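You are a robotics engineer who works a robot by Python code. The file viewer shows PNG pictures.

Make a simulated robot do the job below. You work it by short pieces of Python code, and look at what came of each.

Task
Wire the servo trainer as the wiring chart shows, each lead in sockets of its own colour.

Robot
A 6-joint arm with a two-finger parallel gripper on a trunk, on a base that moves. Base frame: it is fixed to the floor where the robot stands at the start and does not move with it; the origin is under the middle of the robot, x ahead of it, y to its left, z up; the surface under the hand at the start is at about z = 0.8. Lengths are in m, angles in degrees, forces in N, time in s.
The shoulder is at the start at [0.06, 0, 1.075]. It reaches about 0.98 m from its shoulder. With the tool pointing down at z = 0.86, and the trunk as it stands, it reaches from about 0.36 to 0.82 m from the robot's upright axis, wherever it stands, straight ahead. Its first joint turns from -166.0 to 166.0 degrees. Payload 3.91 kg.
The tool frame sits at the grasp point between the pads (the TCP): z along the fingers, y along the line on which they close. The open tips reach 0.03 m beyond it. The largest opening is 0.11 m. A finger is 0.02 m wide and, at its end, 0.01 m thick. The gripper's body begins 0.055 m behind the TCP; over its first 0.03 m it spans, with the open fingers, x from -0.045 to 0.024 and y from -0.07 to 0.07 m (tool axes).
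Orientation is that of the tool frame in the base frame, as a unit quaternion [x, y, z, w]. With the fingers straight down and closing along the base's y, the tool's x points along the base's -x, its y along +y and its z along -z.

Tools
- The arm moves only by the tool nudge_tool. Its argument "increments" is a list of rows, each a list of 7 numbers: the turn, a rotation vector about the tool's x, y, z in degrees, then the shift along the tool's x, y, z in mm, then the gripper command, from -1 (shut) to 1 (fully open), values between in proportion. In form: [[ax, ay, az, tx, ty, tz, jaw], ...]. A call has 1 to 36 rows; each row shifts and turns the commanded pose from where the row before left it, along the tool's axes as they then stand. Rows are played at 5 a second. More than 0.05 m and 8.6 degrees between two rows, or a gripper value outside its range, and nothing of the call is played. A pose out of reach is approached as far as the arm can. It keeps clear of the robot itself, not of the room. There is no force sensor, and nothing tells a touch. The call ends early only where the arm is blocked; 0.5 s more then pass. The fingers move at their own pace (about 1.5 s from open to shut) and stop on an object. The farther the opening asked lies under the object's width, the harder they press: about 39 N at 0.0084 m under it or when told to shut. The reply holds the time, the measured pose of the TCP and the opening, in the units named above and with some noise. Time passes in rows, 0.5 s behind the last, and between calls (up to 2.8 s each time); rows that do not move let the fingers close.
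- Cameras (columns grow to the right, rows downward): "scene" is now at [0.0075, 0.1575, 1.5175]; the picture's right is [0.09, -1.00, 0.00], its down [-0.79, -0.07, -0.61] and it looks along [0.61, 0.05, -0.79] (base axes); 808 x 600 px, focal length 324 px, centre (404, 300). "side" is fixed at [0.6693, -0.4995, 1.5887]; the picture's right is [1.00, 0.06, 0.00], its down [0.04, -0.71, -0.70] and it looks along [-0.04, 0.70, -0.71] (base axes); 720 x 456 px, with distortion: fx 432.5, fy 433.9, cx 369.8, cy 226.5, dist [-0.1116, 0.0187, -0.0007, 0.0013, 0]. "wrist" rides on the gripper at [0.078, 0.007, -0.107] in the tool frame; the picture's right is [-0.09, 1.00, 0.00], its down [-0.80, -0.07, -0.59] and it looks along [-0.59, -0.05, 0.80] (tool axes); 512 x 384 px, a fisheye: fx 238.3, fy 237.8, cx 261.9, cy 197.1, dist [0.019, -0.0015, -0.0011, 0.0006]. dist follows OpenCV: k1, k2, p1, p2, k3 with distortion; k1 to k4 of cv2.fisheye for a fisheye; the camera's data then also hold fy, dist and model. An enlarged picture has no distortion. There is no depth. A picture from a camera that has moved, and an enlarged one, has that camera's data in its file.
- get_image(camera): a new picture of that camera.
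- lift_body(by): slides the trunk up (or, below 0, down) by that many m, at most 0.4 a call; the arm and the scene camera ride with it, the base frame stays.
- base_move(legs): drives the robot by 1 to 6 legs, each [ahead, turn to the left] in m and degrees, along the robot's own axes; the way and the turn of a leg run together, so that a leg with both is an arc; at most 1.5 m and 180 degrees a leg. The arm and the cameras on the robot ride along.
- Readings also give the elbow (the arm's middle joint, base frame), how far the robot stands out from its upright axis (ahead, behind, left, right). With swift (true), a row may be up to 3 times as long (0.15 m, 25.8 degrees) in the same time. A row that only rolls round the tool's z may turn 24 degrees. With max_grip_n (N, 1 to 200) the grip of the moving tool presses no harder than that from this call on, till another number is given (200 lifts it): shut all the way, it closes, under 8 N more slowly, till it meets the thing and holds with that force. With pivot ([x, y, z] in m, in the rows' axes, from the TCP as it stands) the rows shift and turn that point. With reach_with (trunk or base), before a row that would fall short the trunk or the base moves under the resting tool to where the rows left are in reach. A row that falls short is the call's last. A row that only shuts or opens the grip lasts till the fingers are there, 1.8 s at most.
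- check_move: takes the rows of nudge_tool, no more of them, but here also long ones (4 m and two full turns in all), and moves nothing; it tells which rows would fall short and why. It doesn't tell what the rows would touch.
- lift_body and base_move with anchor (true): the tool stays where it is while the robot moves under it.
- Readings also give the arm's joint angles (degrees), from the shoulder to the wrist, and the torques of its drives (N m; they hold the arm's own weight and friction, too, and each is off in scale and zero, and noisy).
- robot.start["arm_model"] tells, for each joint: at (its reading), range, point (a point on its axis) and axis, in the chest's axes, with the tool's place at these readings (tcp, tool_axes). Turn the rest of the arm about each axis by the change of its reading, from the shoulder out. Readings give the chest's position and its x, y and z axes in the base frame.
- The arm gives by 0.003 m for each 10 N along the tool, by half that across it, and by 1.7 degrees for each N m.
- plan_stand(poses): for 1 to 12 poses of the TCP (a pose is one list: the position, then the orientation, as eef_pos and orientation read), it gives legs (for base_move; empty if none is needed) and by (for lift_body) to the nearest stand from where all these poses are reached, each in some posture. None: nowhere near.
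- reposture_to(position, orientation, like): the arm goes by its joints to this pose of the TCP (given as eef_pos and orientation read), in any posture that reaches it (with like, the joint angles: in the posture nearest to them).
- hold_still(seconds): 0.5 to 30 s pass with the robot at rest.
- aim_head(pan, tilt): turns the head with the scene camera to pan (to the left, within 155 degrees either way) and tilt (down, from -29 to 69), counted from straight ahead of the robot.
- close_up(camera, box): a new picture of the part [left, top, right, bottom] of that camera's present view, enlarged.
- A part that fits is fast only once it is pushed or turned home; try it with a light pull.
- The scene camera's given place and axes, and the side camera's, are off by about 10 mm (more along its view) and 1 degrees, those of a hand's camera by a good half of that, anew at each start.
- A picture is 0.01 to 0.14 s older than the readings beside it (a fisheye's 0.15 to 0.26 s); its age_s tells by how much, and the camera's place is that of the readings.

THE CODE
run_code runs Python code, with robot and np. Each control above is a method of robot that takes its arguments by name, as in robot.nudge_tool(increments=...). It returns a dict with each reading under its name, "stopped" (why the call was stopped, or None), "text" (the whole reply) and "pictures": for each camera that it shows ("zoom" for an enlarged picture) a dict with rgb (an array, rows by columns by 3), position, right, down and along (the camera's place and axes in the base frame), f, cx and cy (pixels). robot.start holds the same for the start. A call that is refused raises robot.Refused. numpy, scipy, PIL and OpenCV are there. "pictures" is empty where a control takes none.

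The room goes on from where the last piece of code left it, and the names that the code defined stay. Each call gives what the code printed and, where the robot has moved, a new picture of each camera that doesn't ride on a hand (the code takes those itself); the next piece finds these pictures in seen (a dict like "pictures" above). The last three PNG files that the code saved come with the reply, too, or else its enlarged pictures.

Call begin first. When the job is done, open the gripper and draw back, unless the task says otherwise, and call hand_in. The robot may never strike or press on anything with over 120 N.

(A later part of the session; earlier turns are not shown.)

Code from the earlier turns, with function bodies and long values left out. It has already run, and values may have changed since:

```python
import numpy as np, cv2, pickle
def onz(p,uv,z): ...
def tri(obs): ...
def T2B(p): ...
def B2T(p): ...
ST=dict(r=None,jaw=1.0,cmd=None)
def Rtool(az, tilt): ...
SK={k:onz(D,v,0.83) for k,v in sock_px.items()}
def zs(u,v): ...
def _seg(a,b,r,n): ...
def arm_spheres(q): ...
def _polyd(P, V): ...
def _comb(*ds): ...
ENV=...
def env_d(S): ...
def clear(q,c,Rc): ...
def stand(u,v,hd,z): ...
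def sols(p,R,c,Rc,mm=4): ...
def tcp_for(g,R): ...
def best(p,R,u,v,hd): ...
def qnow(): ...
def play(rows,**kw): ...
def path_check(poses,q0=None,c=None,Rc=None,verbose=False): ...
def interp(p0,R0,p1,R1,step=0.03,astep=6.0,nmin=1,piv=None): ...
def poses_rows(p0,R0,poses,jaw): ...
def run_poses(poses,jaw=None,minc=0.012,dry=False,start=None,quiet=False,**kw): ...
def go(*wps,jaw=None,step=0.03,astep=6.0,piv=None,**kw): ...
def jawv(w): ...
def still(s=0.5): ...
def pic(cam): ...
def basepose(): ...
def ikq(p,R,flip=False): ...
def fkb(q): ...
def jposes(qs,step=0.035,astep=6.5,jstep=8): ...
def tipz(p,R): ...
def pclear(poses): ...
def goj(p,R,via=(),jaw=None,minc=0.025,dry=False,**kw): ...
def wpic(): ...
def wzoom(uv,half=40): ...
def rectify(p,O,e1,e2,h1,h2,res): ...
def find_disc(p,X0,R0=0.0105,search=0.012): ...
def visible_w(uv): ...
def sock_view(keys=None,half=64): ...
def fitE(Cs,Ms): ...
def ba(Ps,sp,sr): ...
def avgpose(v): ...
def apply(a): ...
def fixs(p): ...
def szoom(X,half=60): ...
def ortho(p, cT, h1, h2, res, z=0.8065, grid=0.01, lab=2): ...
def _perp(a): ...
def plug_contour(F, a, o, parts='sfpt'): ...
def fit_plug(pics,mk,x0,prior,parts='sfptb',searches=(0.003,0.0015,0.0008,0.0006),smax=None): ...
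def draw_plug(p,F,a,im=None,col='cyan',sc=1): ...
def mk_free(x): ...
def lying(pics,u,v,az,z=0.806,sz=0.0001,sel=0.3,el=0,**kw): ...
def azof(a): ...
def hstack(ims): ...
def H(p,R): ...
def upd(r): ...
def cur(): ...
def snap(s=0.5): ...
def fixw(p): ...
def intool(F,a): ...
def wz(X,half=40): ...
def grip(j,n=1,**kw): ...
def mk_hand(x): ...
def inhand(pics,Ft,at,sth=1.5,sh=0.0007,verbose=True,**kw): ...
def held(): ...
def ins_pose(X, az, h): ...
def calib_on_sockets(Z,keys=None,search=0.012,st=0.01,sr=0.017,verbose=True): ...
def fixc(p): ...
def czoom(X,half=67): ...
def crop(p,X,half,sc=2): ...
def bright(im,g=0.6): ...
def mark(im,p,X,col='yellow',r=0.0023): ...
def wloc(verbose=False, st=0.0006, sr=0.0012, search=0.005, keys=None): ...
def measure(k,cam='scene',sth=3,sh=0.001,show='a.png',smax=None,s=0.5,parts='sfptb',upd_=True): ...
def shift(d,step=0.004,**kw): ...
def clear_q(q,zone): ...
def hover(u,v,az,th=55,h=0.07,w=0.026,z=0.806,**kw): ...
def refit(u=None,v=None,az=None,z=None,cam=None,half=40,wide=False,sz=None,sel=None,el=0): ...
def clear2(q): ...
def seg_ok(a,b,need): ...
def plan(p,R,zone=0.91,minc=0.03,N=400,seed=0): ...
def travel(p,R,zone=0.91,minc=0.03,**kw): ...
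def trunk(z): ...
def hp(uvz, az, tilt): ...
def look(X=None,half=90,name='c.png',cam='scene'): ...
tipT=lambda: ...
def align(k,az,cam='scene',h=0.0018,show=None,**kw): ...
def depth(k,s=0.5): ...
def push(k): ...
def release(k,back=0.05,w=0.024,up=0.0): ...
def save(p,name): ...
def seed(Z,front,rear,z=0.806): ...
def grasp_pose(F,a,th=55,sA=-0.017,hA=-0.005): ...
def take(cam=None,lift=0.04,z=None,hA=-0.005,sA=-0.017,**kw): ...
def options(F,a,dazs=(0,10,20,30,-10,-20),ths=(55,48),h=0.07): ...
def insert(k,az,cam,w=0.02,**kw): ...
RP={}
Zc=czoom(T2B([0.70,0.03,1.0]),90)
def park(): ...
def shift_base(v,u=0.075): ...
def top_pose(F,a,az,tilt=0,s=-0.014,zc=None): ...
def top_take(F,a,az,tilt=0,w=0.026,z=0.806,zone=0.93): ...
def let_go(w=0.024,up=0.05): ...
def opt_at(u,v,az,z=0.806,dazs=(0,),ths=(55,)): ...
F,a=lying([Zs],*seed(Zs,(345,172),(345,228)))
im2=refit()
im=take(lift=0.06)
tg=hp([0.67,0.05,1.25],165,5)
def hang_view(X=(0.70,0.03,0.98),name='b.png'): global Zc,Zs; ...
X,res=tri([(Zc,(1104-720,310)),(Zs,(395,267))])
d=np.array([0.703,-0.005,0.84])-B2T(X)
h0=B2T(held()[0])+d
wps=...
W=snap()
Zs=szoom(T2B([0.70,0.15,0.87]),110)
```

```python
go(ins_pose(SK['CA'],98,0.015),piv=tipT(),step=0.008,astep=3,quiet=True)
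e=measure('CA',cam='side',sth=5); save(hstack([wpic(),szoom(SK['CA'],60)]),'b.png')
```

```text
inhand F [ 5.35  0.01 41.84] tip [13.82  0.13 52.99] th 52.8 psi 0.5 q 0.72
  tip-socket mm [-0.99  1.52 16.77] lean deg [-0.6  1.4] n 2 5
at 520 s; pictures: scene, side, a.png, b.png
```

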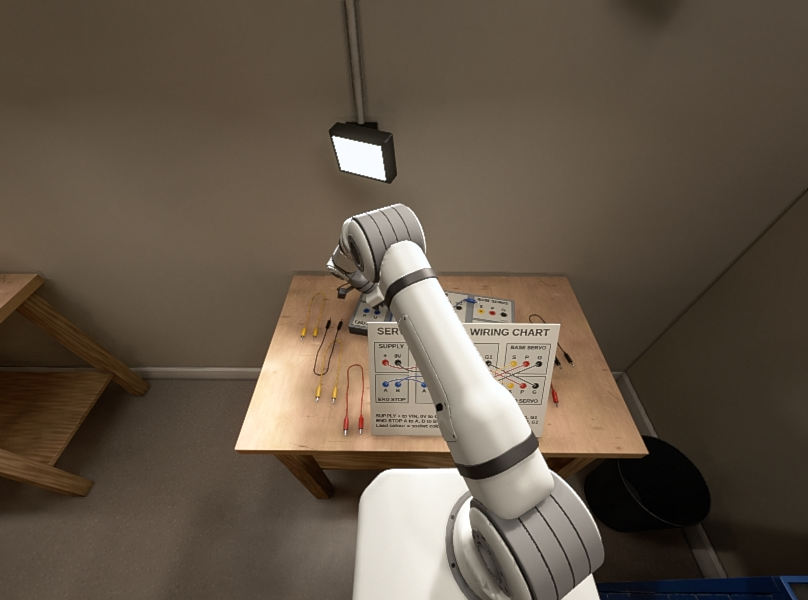

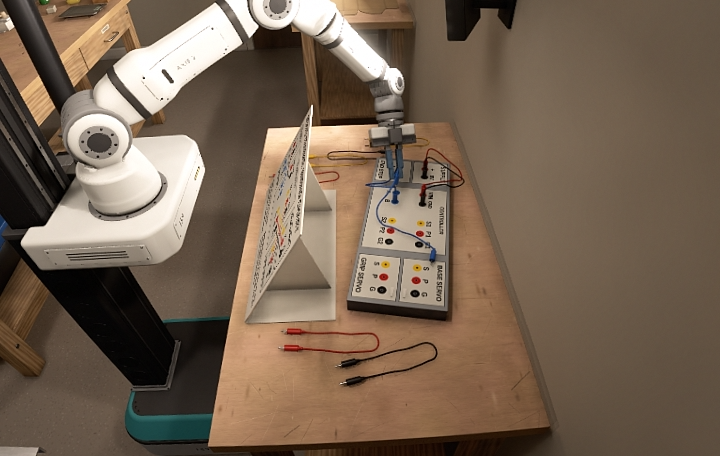

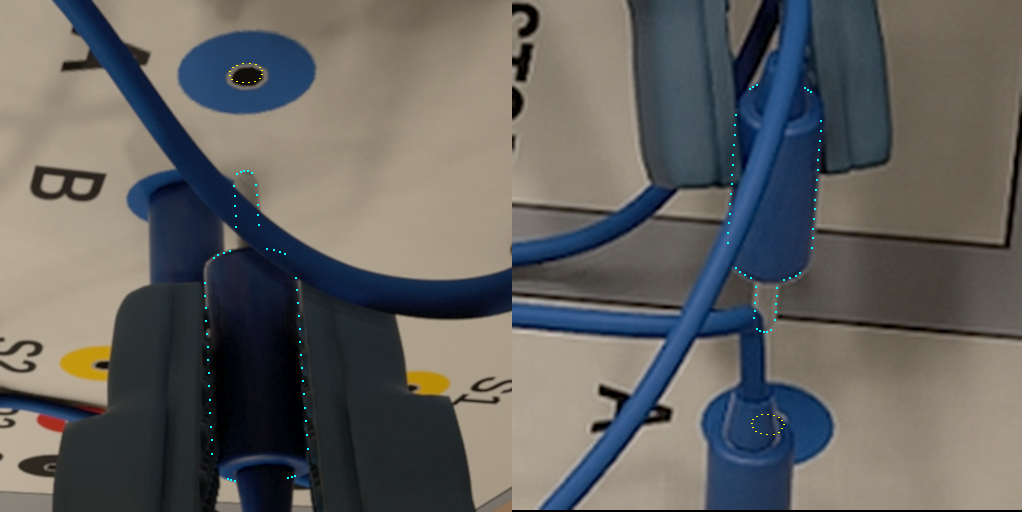

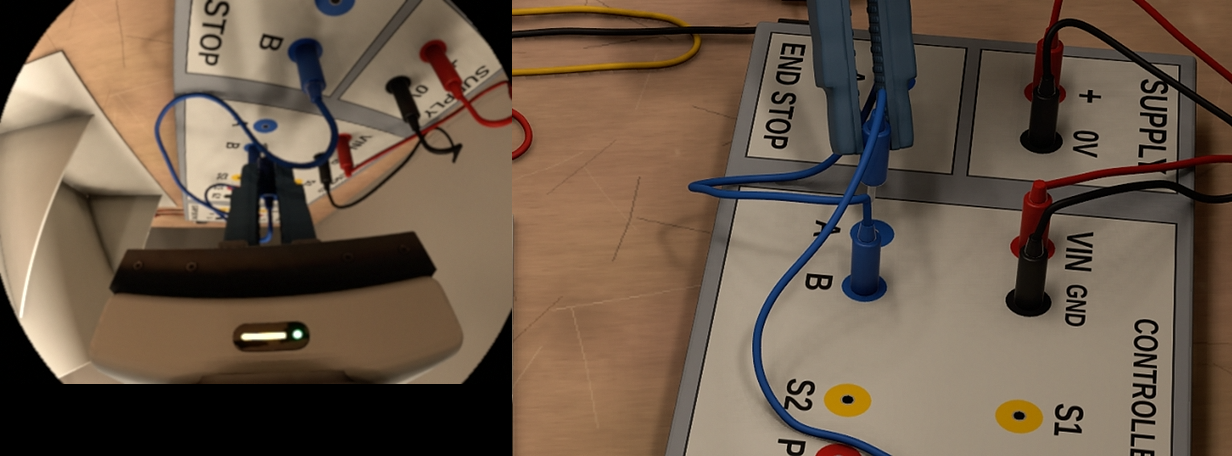

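```python
align('CA',98,cam='side'); save(ST['im0'],'a.png'); im=push('CA')
if ST['seated']: im=hstack([im,release('CA',w=0.02,back=0.035,up=0.025)])
save(im,'b.png'); Zs=szoom(T2B([0.75,0.12,0.846]),90); save(Zs,'c.png')
```

```text
inhand F [ 6.2   0.   40.95] tip [15.    0.18 51.83] th 51.0 psi 0.7 q 0.71
  tip-socket mm [-0.1   1.12  3.79] lean deg [0.1 1.7] n 3 5
inhand F [ 5.99  0.13 41.19] tip [14.5   0.36 52.3 ] th 52.5 psi 0.9 q 0.76
  tip-socket mm [ 0.46 -0.38  1.84] lean deg [0.5 0.4] n 3 5
  tip mm [ 0.36  0.05 -5.69] n 3 rear slip -0.2 tq -34.08 open 0.0104
  tip mm [  0.41  -0.13 -14.35] n 2 rear slip -0.2 tq -25.15 open 0.0104
  tip mm [  0.47  -0.19 -14.43] n 2 rear slip -0.2 tq -21.76 open 0.0104
  tip mm [  0.41  -0.09 -14.48] n 2 rear slip -0.2 tq -37.81 open 0.0104
depths mm [ 5.5 14.1 14.2 14.2]
at 534 s; pictures: scene, side, a.png, b.png, c.png
```

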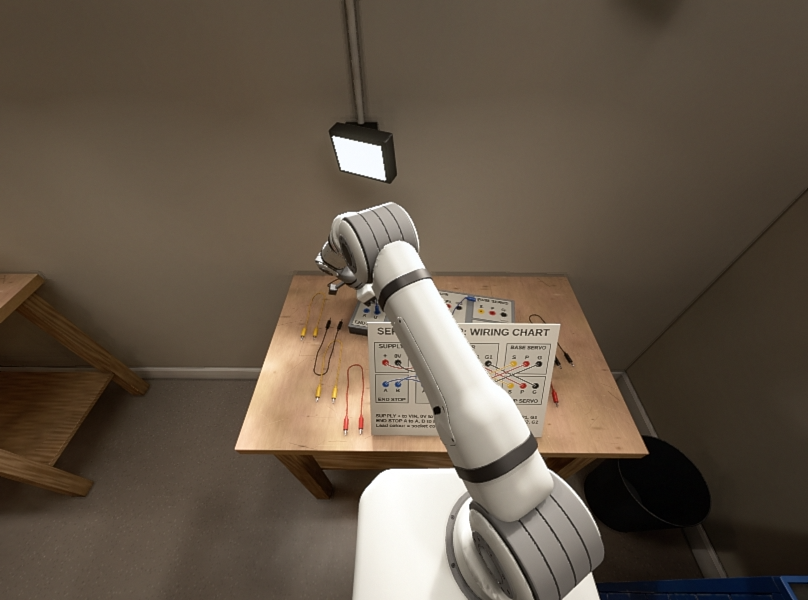

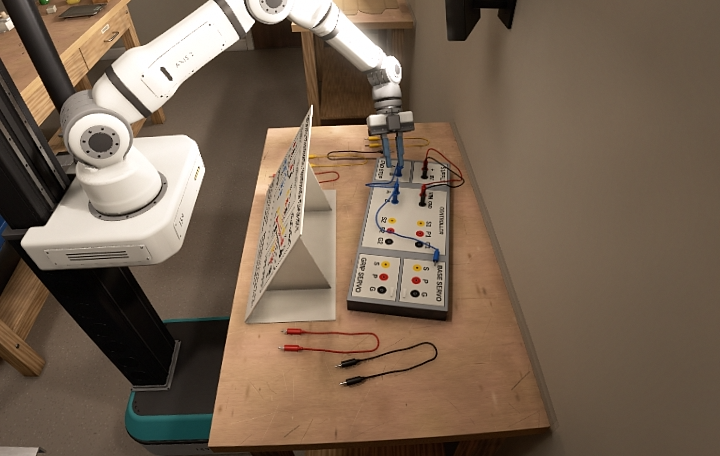

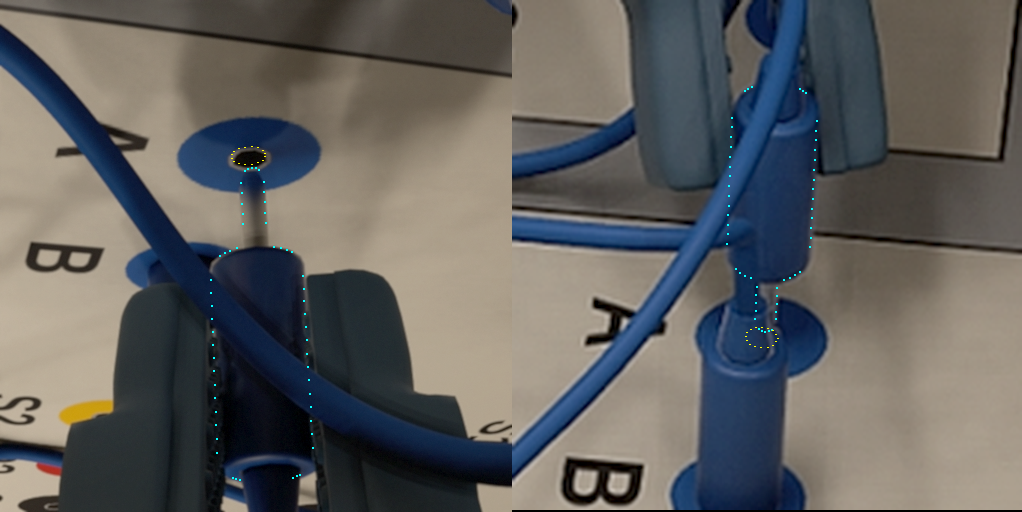

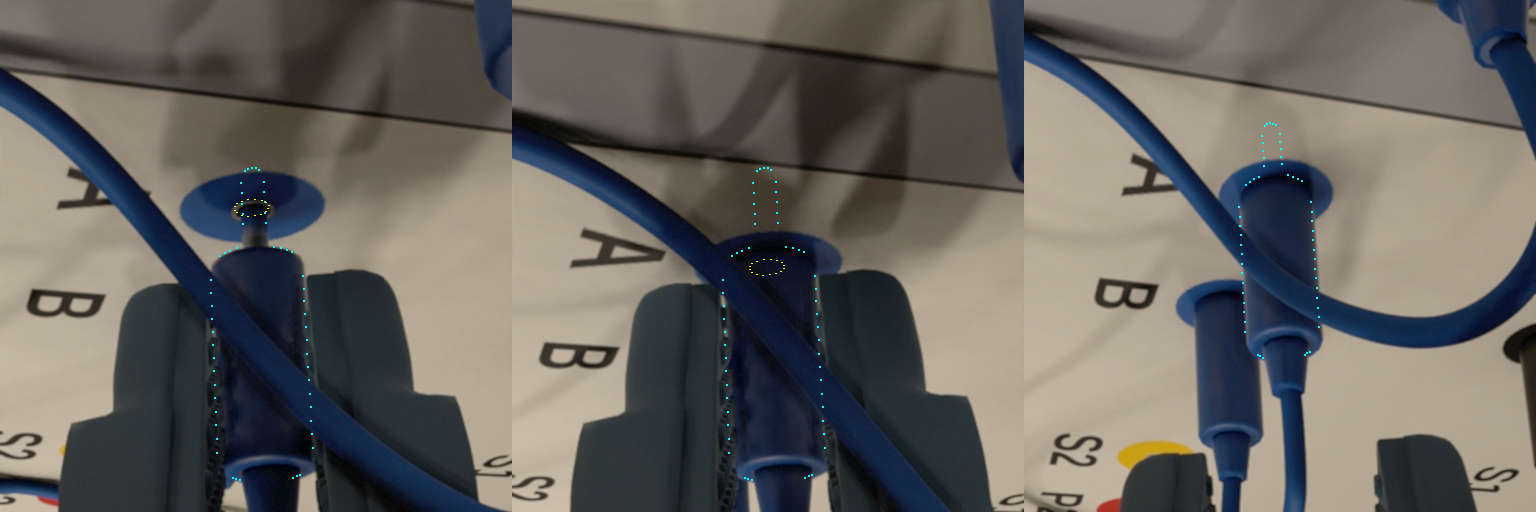

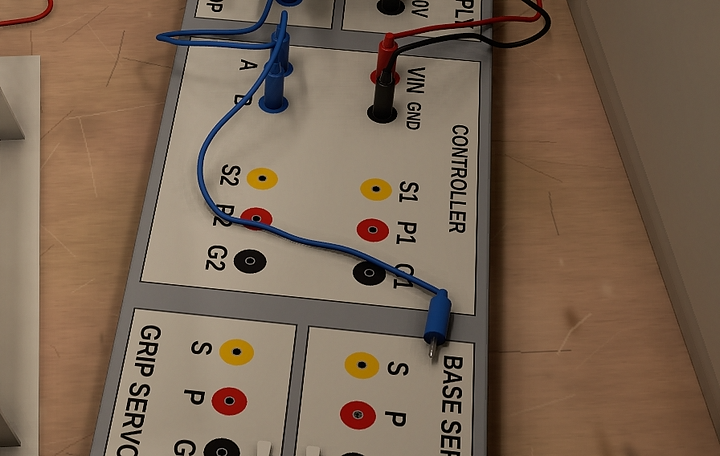

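```python
F,a=lying([Zs],*seed(Zs,(435,337),(440,303),0.846),z=0.846); options(F,a,dazs=(0,),ths=(53,))
shift([0,0,0.03],step=0.02)
im=hover(*B2T(F)[:2],azof(a),th=53,w=0.026,z=0.846,zone=0.93,h=0.08); wloc(); im2=refit(z=0.846)
save(hstack([im,im2]),'a.png'); print(qnow())
```

```text
plug [0.7812 0.0332 0.846 ] az -108.0 el 0.0 q 0.88
53 0 [ -8.  82.   0.  45. -46.  85. -45.] mm 29 {'chart': 49, 'wall': 51, 'lamp': 121, 'panel': 25, 'table': 65}
end clearances [ 0.101  0.166  0.078  0.068  0.108 -0.022] [ 0.109  0.052  0.068  0.079  0.119 -0.011]
at [0.7924 0.0672 0.9442] err mm [ 0.5  0.7 -2.8] deg [-0.09 -0.39 -0.31] open 0.0255 minclear ('lamp', np.float64(0.046))
plug [0.7814 0.0335 0.846 ] az -107.1 el -0.4 q 0.88
[ -7.7  72.7   0.   53.  -45.6  86.1 -47. ]
at 542 s; pictures: scene, side, a.png
```

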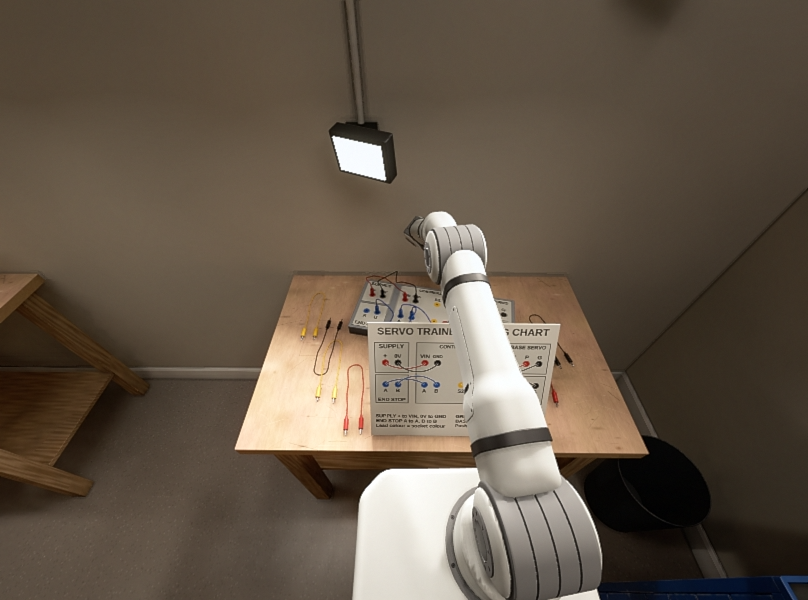

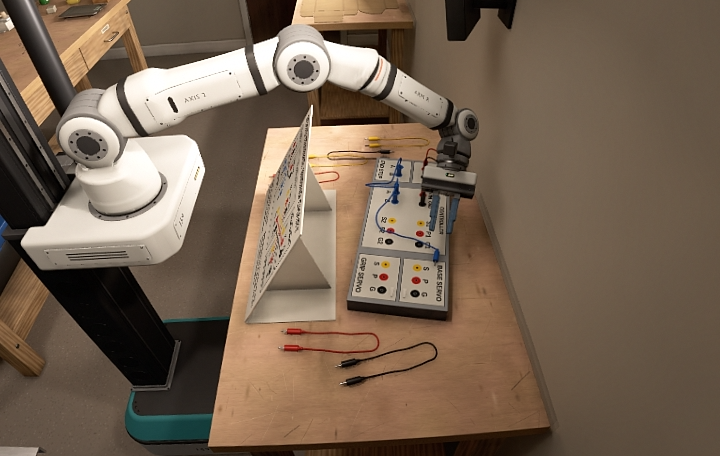

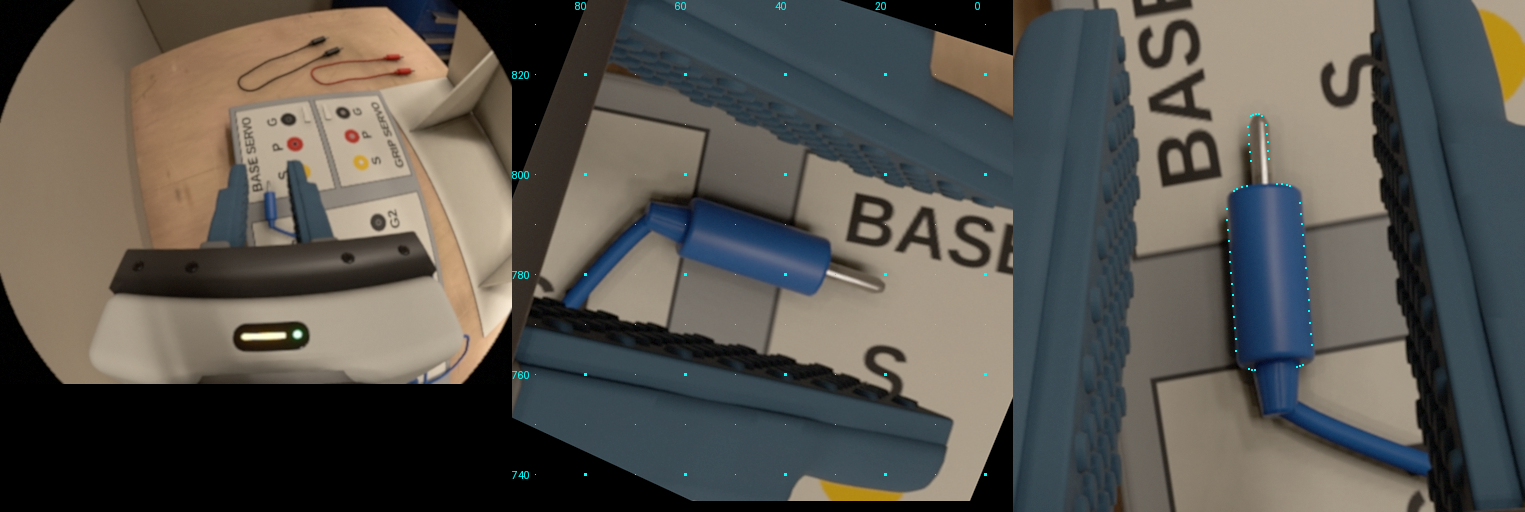

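```python
im=take(z=0.846,lift=0.06); save(im,'a.png')
via=[hp([0.71,0.04,0.94],-115,35),hp([0.67,0.13,0.98],-150,10),hp([0.67,0.28,1.0],180,0),hp([0.67,0.43,0.97],130,-15),ins_pose(SK['EA']+T2B([-0.02,0.05,0]),100,0.07)]
tg=ins_pose(SK['EA'],95,0.04)
goj(*tg,via=via,dry=True); goj(*tg,via=via,step=0.015,astep=4)
W=snap(); save(hstack([W,szoom(SK['EB'],70)]),'b.png'); print(qnow())
```

```text
plug [0.7813 0.0334 0.8461] az -107.4 el -0.4 q 0.86
opening 0.0112
inhand F [ 3.84  0.47 40.56] tip [12.03  0.49 51.91] th 54.2 psi 0.1 q 0.74
0.061 {'ok': True, 'mm': np.float64(34.0), 'jump': np.float64(7.9), 'cl': {'chart': np.float64(0.077), 'wall': np.float64(0.067), 'lamp': np.float64(0.075), 'panel': np.float64(0.103), 'table': np.float64(0.143)}, 'q': array([-33.6,  71.1,   0. ,  52. , -31.4,  78.3, 131.7])} 36
at [0.7386 0.4037 0.9284] err mm [-1.  -0.6 -0.7] deg [ 0.33 -0.26  0.06] open 0.0111 minclear ('wall', np.float64(0.061))
[-33.7  71.1   0.   52.2 -31.5  78.3 131.9]
at 561 s; pictures: scene, side, a.png, b.png
```

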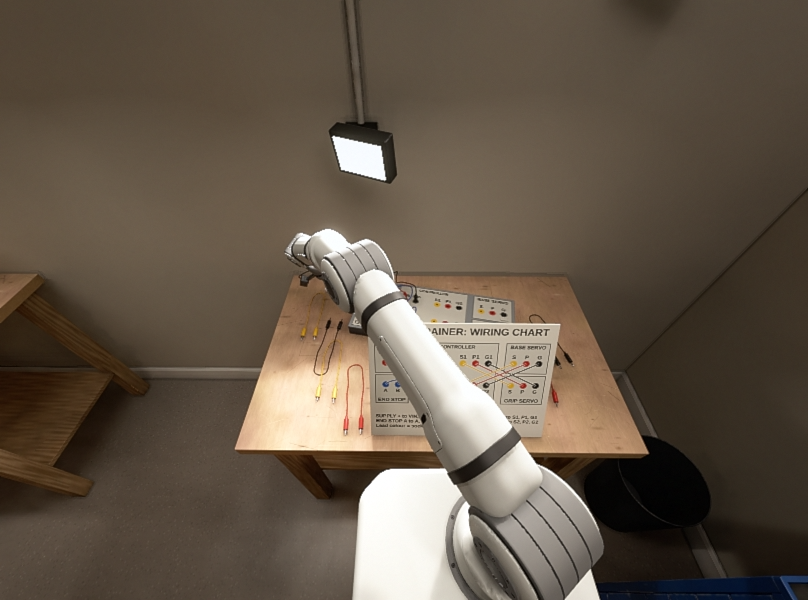

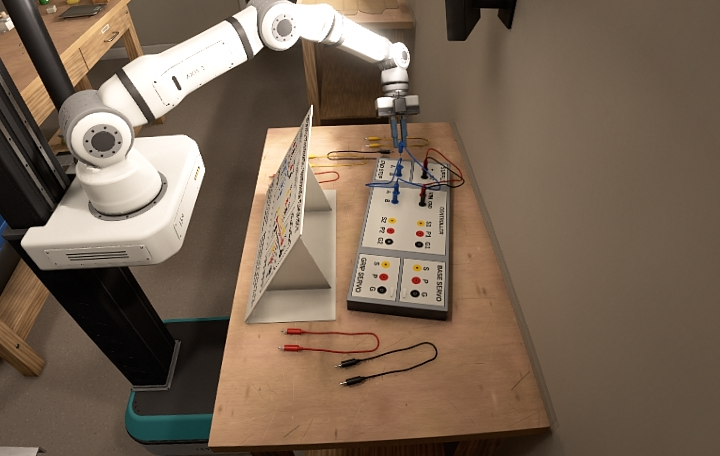

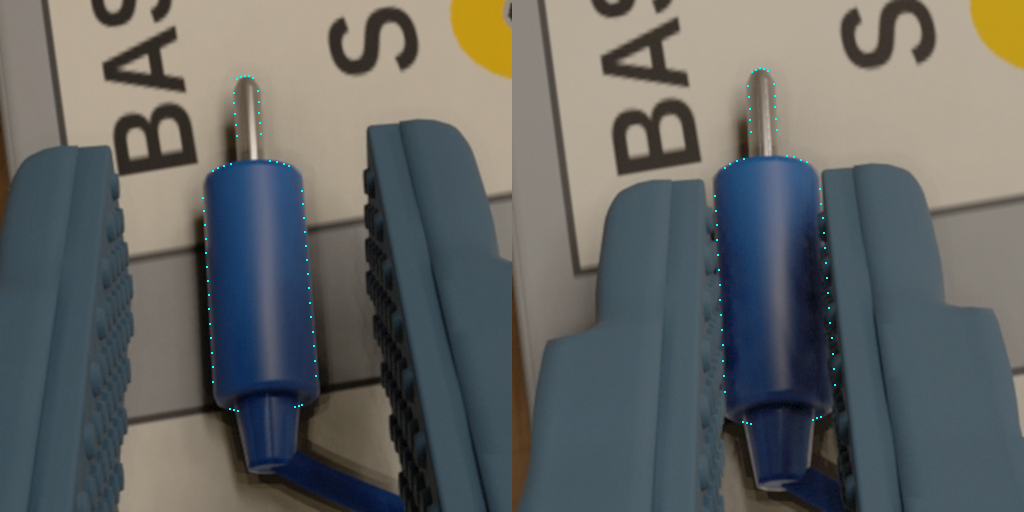

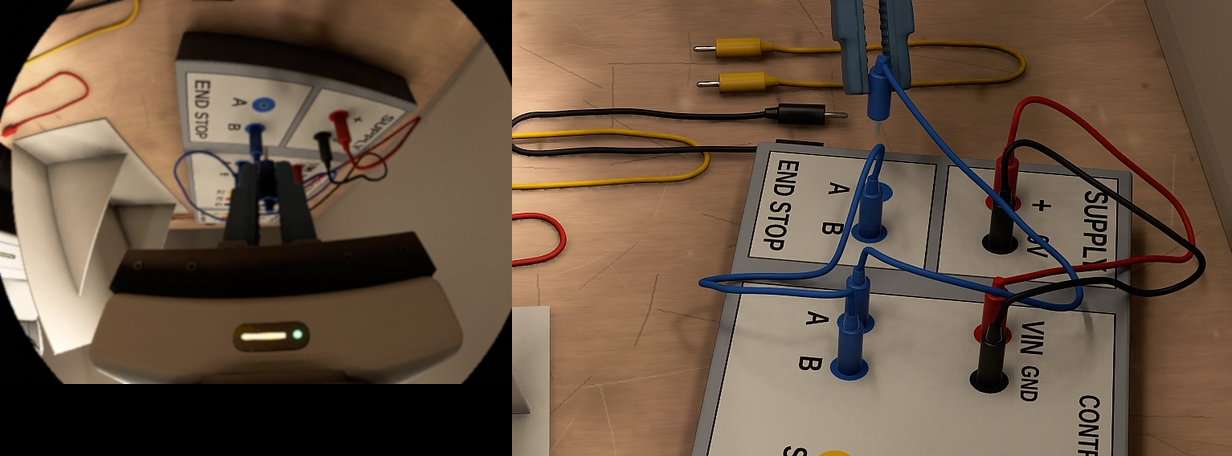

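```python
e=measure('EA',cam='side',sth=5,s=0,show='c.png')
go(ins_pose(SK['EA'],95,0.015),piv=tipT(),step=0.012,astep=3,quiet=True)
align('EA',95,cam=None,sth=1,sh=0.0003); save(ST['im0'],'a.png'); im=push('EA')
if ST['seated']: im=hstack([im,release('EA',w=0.02)])
save(im,'b.png')
```

```text
inhand F [ 3.63 -0.03 41.07] tip [12.2  -0.02 52.14] th 52.2 psi 0.1 q 0.83
  tip-socket mm [-0.9  -0.7  38.79] lean deg [-0.2  1.7] n 2 2
inhand F [ 3.51  0.08 41.13] tip [11.98  0.18 52.27] th 52.8 psi 0.4 q 0.86
  tip-socket mm [ 0.06 -0.26  4.11] lean deg [ 0.1 -0.8] n 1 0
inhand F [ 3.61  0.04 41.05] tip [12.11  0.14 52.18] th 52.6 psi 0.4 q 0.86
  tip-socket mm [-0.78  1.39  1.88] lean deg [ 0.  -0.6] n 1 0
inhand F [ 3.72  0.01 40.97] tip [12.25  0.09 52.06] th 52.4 psi 0.3 q 0.91
  tip-socket mm [0.77 0.07 2.05] lean deg [ 0.  -0.5] n 1 0
inhand F [ 3.68  0.02 40.92] tip [12.18  0.09 52.04] th 52.6 psi 0.3 q 0.89
  tip-socket mm [ 0.07 -0.2   1.55] lean deg [-0.  -0.7] n 1 0
  tip mm [-0.   -0.05 -4.34] n 1 rear slip -0.1 tq -35.55 open 0.0111
  tip mm [  0.26   0.24 -13.66] n 0 rear slip -0.2 tq -27.63 open 0.0111
  tip mm [  0.43   0.21 -13.97] n 0 rear slip -0.2 tq -24.42 open 0.0111
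  tip mm [  0.62   0.32 -14.18] n 0 rear slip -0.2 tq -41.19 open 0.0111
depths mm [ 4.2 13.4 13.8 14. ]
at 576 s; pictures: scene, side, c.png, a.png, b.png
```

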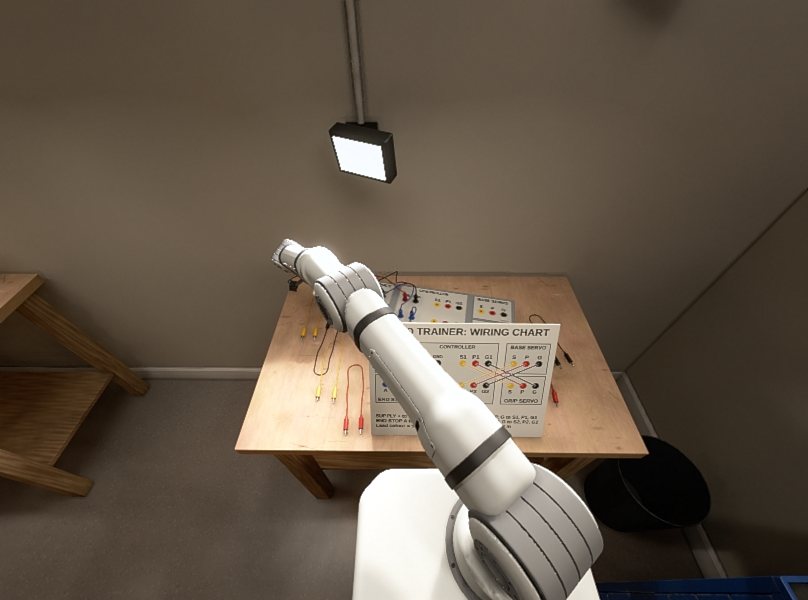

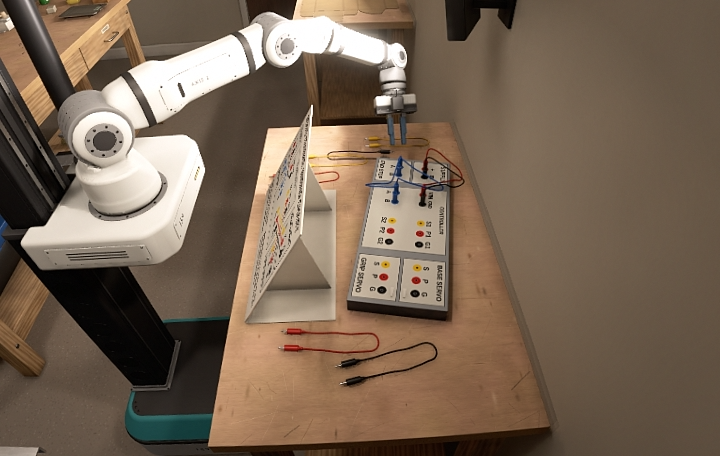

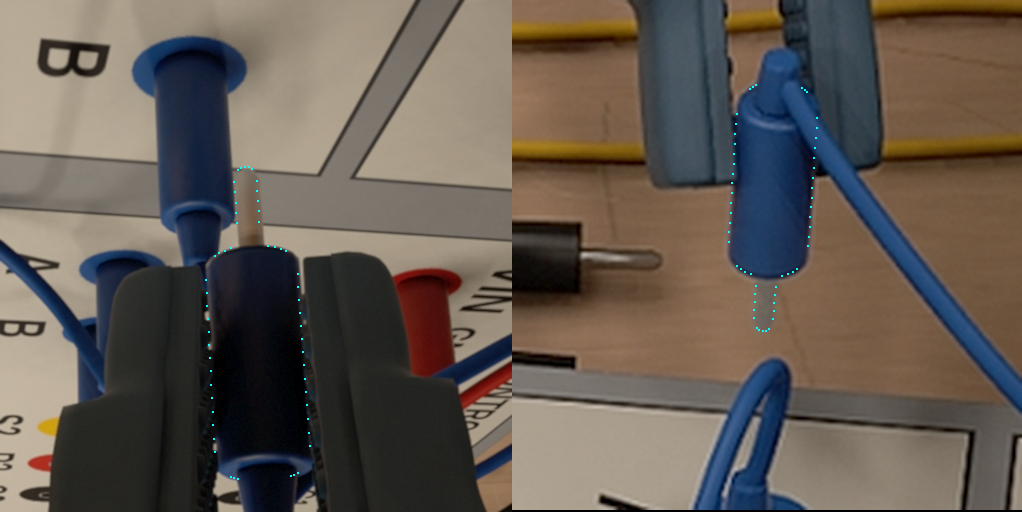

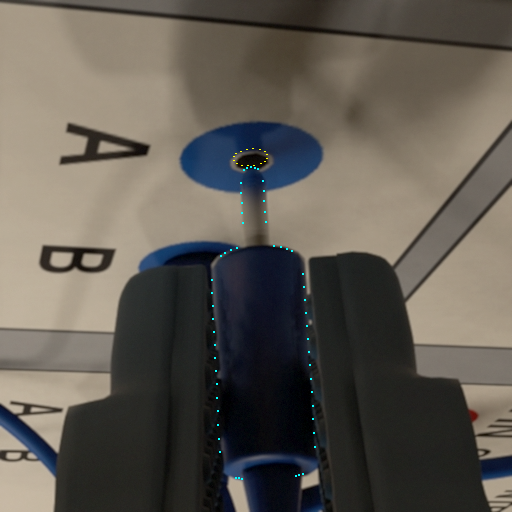

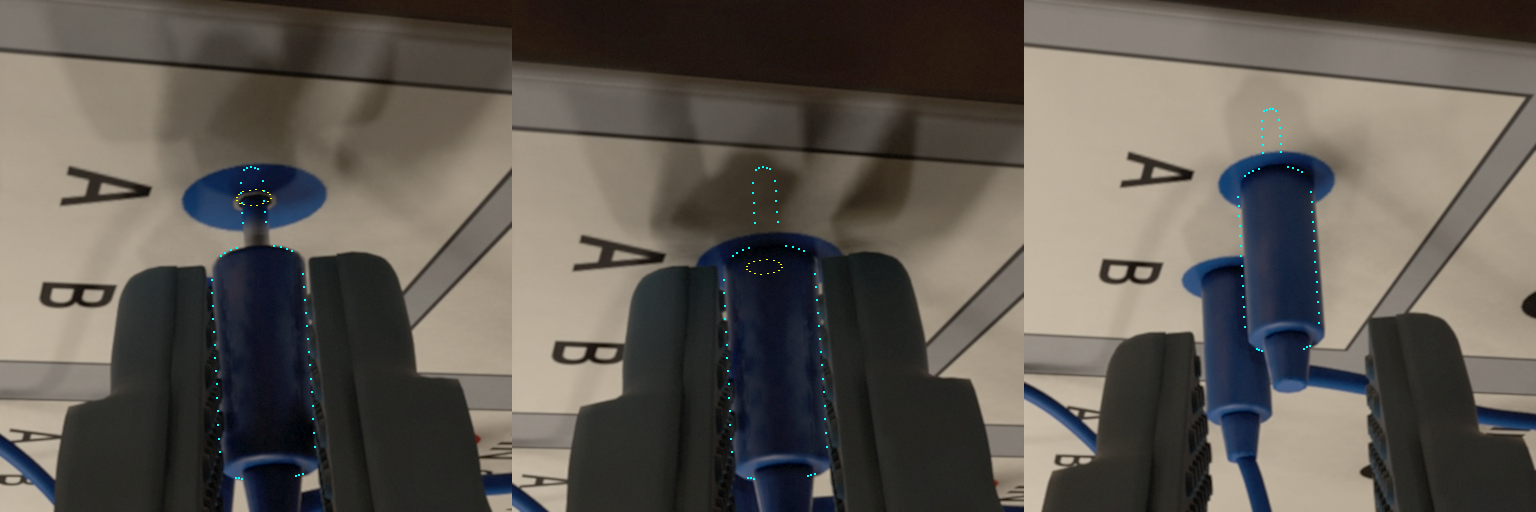

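```python
Zs=szoom(T2B([0.50,0.1,0.88]),130); save(Zs,'a.png'); Zch=Zs
Zc=czoom(T2B([0.47,0.13,0.95]),130); save(Zc,'b.png')
```

```text
at 576 s; pictures: a.png, b.png
```

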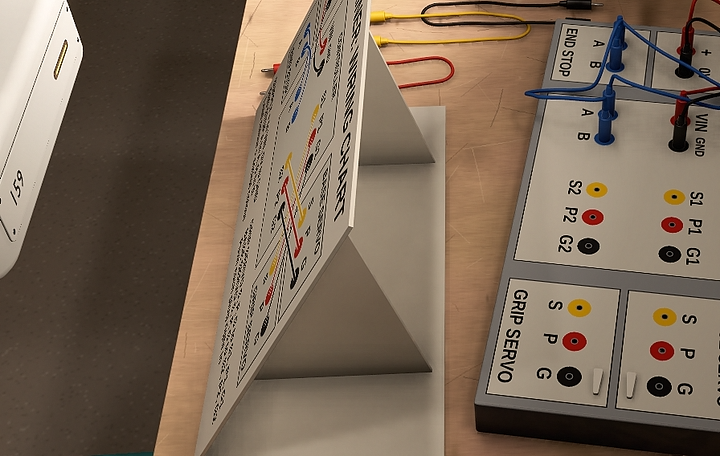

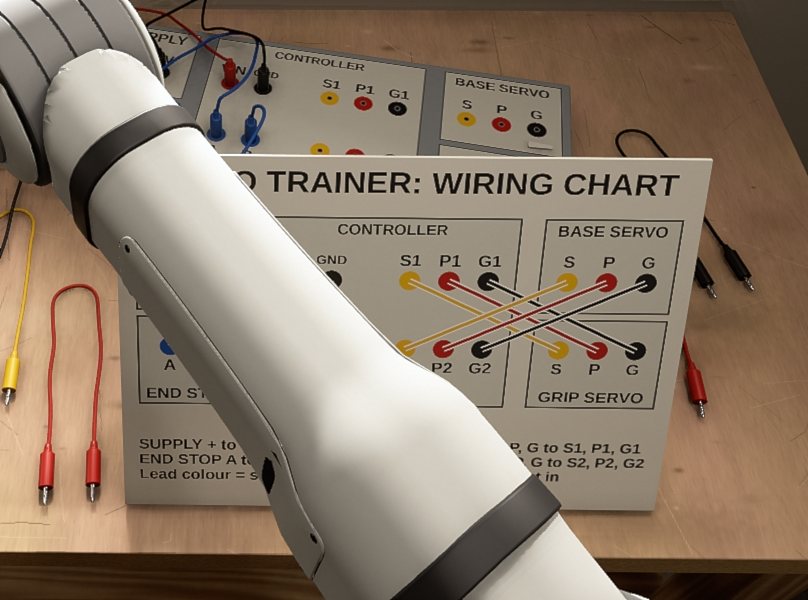

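```python
Zc2,n=calib_on_sockets(Zc,search=0.008,st=0.003,sr=0.004)
X,res=tri([(Zc2,(712,159)),(Zch,(351,228))]); print('TR',B2T(X),res)
print('struts',B2T(onz(Zch,[(432,372),(436,163)],0.803)),'foot',B2T(onz(Zch,[(445,107)],0.803)),B2T(onz(Zc2,[(126,504),(654,511)],0.803)))
lib16=r'''
BOARD=np.array([[0.362,0.8],[0.372,0.8],[0.522,1.06],[0.512,1.066]]); STRUT=np.array([[0.365,0.8],[0.552,0.8],[0.48,1.0]])
CV=(-0.079,0.347); SV=(-0.005,0.275)
def env_d(S):
    P=B2T(S[:,:3]); r=S[:,3]; o={}; uz=P[:,[0,2]]
    dv=np.maximum(CV[0]-P[:,1],P[:,1]-CV[1])
    o['chart']=(np.minimum(np.minimum(_comb(_polyd(uz,BOARD),dv),_comb(_polyd(uz,STRUT),np.maximum(SV[0]-P[:,1],P[:,1]-SV[1]))),_comb(np.maximum(0.362-P[:,0],P[:,0]-0.56),dv,P[:,2]-0.804))-r).min()
    o['wall']=(ENV['wall']-P[:,0]-r).min()
    o['lamp']=(_comb(0.815-P[:,0],np.maximum(0.28-P[:,1],P[:,1]-0.49),np.maximum(1.2-P[:,2],P[:,2]-1.42))-r).min()
    o['panel']=(_comb(_polyd(P[:,:2],ENV['panel']),P[:,2]-ENV['pz'])-r).min()
    o['table']=(_comb(0.33-P[:,0],np.maximum(-0.33-P[:,1],P[:,1]-0.685),P[:,2]-0.8)-r).min()
    return o
'''
open('lib16.py','w').write(lib16); exec(lib16)
F,a=RP['blkR2']; options(F,a,dazs=(0,-8,-15),ths=(52,48,45))
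F,a=RP['redR2']; options(F,a,dazs=(0,-10,-20),ths=(55,50))
```

```text
cal on ['P1', 'G1', 'BP', 'BG'] shift mm [0.3 0.2 0. ] dt [-0.1 -0.1 -0. ] rms 0.31
TR [ 0.516  -0.0772  1.0638] [0.0003, 0.0003]
struts [[0.5479 0.0061 0.803 ]
 [0.5517 0.2573 0.803 ]] foot [0.5611 0.3407 0.803 ] [[ 0.3693  0.3449  0.803 ]
 [ 0.3644 -0.0756  0.803 ]]
52 0 [ 26.  84.   0.  49. -29.  92. -27.] mm 22 {'chart': 23, 'wall': 136, 'lamp': 370, 'panel': 49, 'table': 27}
52 -8 [ 27.  86.   0.  43. -24.  98. -24.] mm 17 {'chart': 6, 'wall': 131, 'lamp': 387, 'panel': 58, 'table': 27}
52 -15 [ 29.  89.   0.  37. -21. 102. -21.] mm 12 {'chart': -6, 'wall': 128, 'lamp': 403, 'panel': 66, 'table': 27}
48 0 [ 26.  80.   0.  54. -27.  87. -26.] mm 26 {'chart': 40, 'wall': 147, 'lamp': 373, 'panel': 53, 'table': 33}
48 -8 [ 28.  83.   0.  49. -23.  91. -23.] mm 22 {'chart': 27, 'wall': 141, 'lamp': 388, 'panel': 61, 'table': 33}
48 -15 [ 29.  85.   0.  44. -19.  95. -20.] mm 18 {'chart': 17, 'wall': 139, 'lamp': 402, 'panel': 68, 'table': 33}
45 0 [ 27.  78.   0.  58. -26.  83. -26.] mm 30 {'chart': 50, 'wall': 155, 'lamp': 376, 'panel': 56, 'table': 38}
45 -8 [ 28.  80.   0.  53. -22.  87. -23.] mm 26 {'chart': 42, 'wall': 150, 'lamp': 390, 'panel': 63, 'table': 38}
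45 -15 [ 29.  82.   0.  49. -18.  91. -20.] mm 23 {'chart': 33, 'wall': 148, 'lamp': 403, 'panel': 69, 'table': 38}
55 0 [ 29.  72.   0.  81. -18.  80. -10.] mm 32 {'chart': 34, 'wall': 244, 'lamp': 394, 'panel': 23, 'table': 22}
55 -10 [ 32.  73.   0.  79. -12.  83.  -7.] mm 29 {'chart': 36, 'wall': 247, 'lamp': 419, 'panel': 36, 'table': 22}
55 -20 [35. 74.  0. 77. -7. 84. -4.] mm 28 {'chart': 46, 'wall': 256, 'lamp': 445, 'panel': 51, 'table': 22}
50 0 [ 29.  69.   0.  86. -18.  74. -10.] mm 38 {'chart': 40, 'wall': 257, 'lamp': 398, 'panel': 29, 'table': 30}
50 -10 [ 32.  70.   0.  83. -12.  76.  -7.] mm 35 {'chart': 42, 'wall': 260, 'lamp': 421, 'panel': 37, 'table': 30}
50 -20 [35. 70.  0. 82. -6. 78. -4.] mm 34 {'chart': 50, 'wall': 268, 'lamp': 445, 'panel': 50, 'table': 30}
at 576 s; pictures: none, as the robot has not moved
```

```python
shift([0,0,0.03],step=0.02)
F,a=RP['blkR2']
im=hover(*B2T(F)[:2],azof(a),th=50,w=0.026,zone=0.93,h=0.07); im2=refit()
save(hstack([im,im2]),'a.png'); print(qnow())
```

```text
end clearances [ 0.101  0.141  0.084  0.053  0.093 -0.017] [0.086 0.142 0.368 0.093 0.067 0.043]
Traceback (most recent call last):
  File "code81", line 4, in <module>
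    im=hover(*B2T(F)[:2],azof(a),th=50,w=0.026,zone=0.93,h=0.07); im2=refit()
RuntimeError: no path
at 577 s; pictures: scene, side
```

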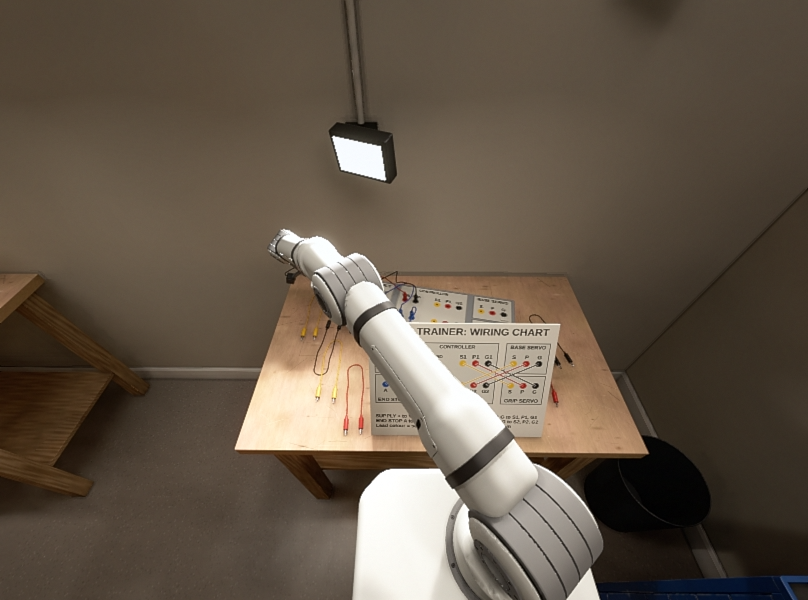

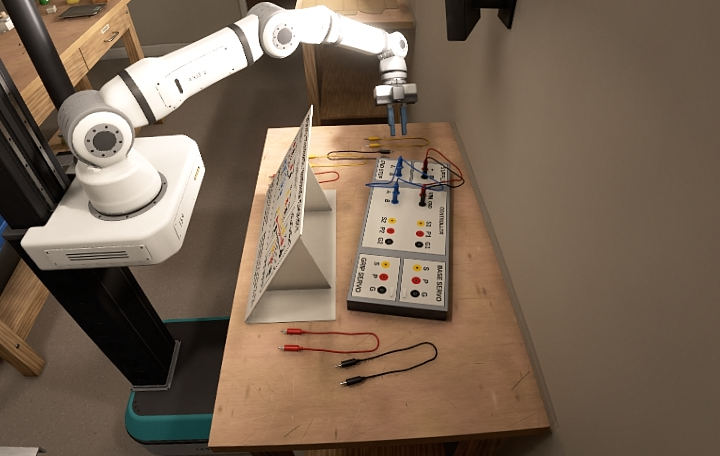

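```python
travel(T2B([0.66,0.20,1.12]),Rtool(160,0),zone=0.93)
travel(T2B([0.66,-0.15,1.06]),Rtool(180,10),zone=0.93)
im=hover(*B2T(F)[:2],azof(a),th=50,w=0.026,zone=0.90,h=0.07); im2=refit()
save(hstack([im,im2]),'a.png'); print(qnow())
```

```text
end clearances [ 0.101  0.141  0.084  0.053  0.093 -0.017] [0.123 0.234 0.11  0.224 0.264 0.134]
at [0.6599 0.1985 1.121 ] err mm [-0.1 -1.5  1. ] deg [-0.23  0.03 -0.16] open 0.0199 minclear ('lamp', np.float64(0.035))
at [ 0.6589 -0.1509  1.0583] err mm [-1.1 -0.9 -1.7] deg [0.04 0.12 0.2 ] open 0.0199 minclear ('lamp', np.float64(0.111))
at [ 0.6075 -0.2109  0.8975] err mm [-0.8 -0.2 -0.4] deg [0.   0.12 0.07] open 0.026 minclear ('chart', np.float64(0.086))
plug [ 0.5745 -0.2182  0.806 ] az -167.8 el -0.2 q 0.82
[ 25.8  73.1   0.   59.4 -28.   90.7 -26.8]
at 586 s; pictures: scene, side, a.png
```

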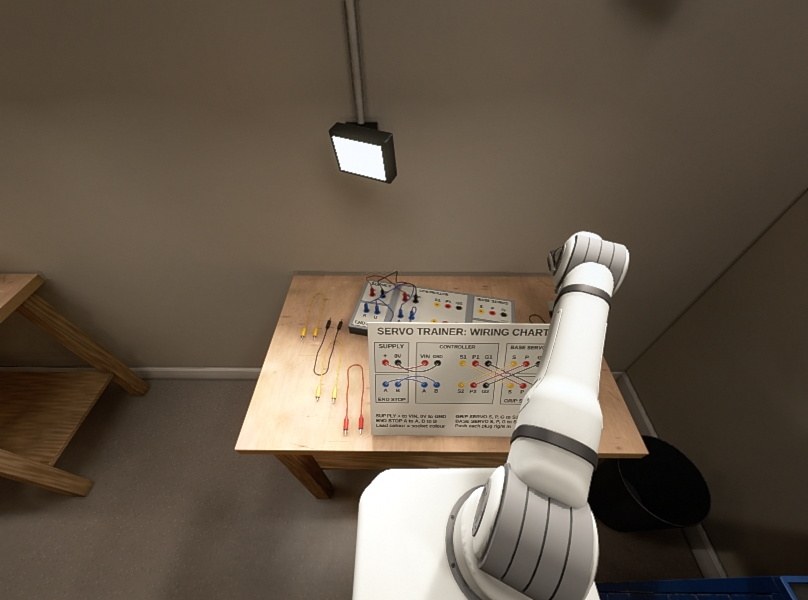

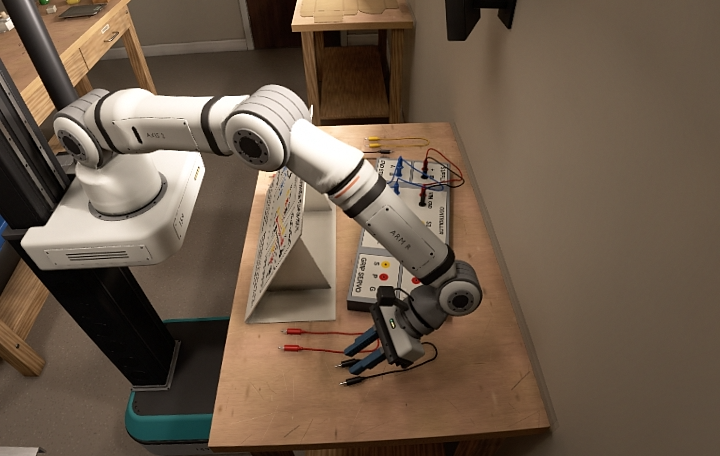

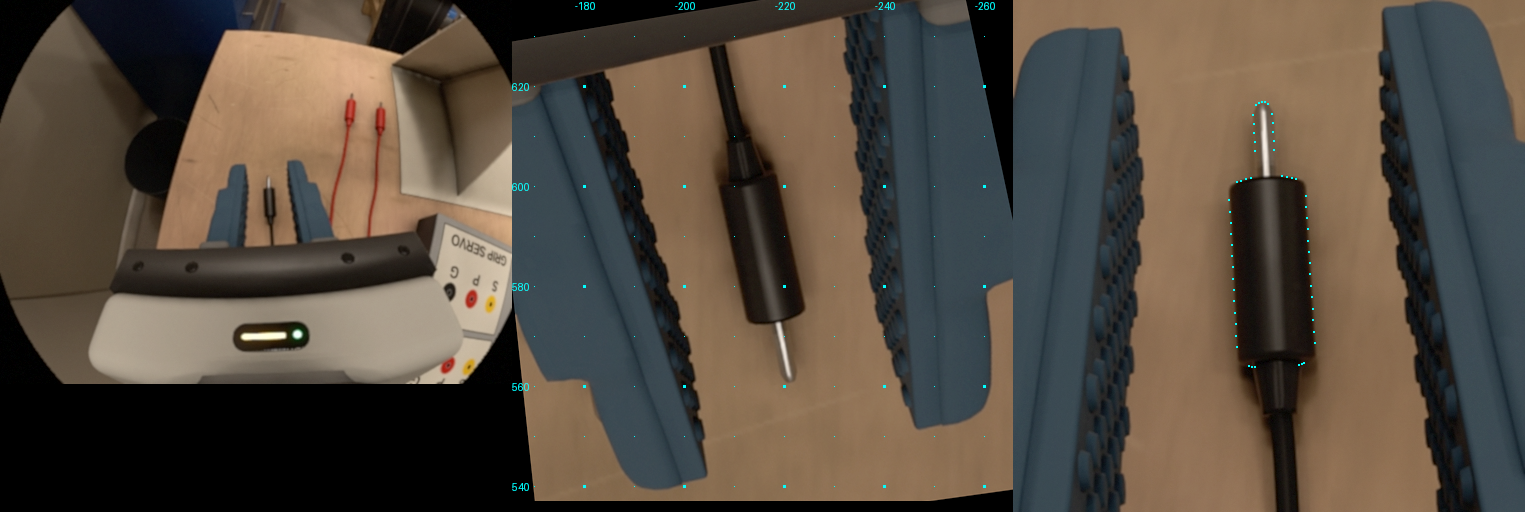

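```python
im=take(lift=0.06); save(im,'a.png')
wps=[hp([0.59,-0.21,1.02],185,30),hp([0.61,-0.22,1.21],165,5)]
go(*wps,piv=ST['Ft'],dry=True)
go(*wps,piv=ST['Ft'],step=0.016,minc=0.025); still(4)
hang_view((0.68,-0.22,0.95))
```

```text
plug [ 0.5757 -0.2176  0.806 ] az -167.8 el -0.2 q 0.91
opening 0.0108
inhand F [ 4.72  0.12 41.08] tip [13.56  0.18 51.93] th 50.8 psi 0.2 q 0.54
{'ok': True, 'mm': np.float64(26.0), 'jump': np.float64(4.4), 'cl': {'chart': np.float64(0.105), 'wall': np.float64(0.147), 'lamp': np.float64(0.375), 'panel': np.float64(0.113), 'table': np.float64(0.124)}, 'q': array([ 35.2,  31.1,   0. ,  70.7,  -1.7,  82.9, -19.3])}
at [ 0.6183 -0.2201  1.25  ] err mm [ 0.4  2.2 -0.5] deg [-0.43  0.31 -0.23] open 0.0107 minclear ('chart', np.float64(0.093))
held [ 0.6104 -0.2179  1.2089]
at 601 s; pictures: scene, side, a.png, b.png
```

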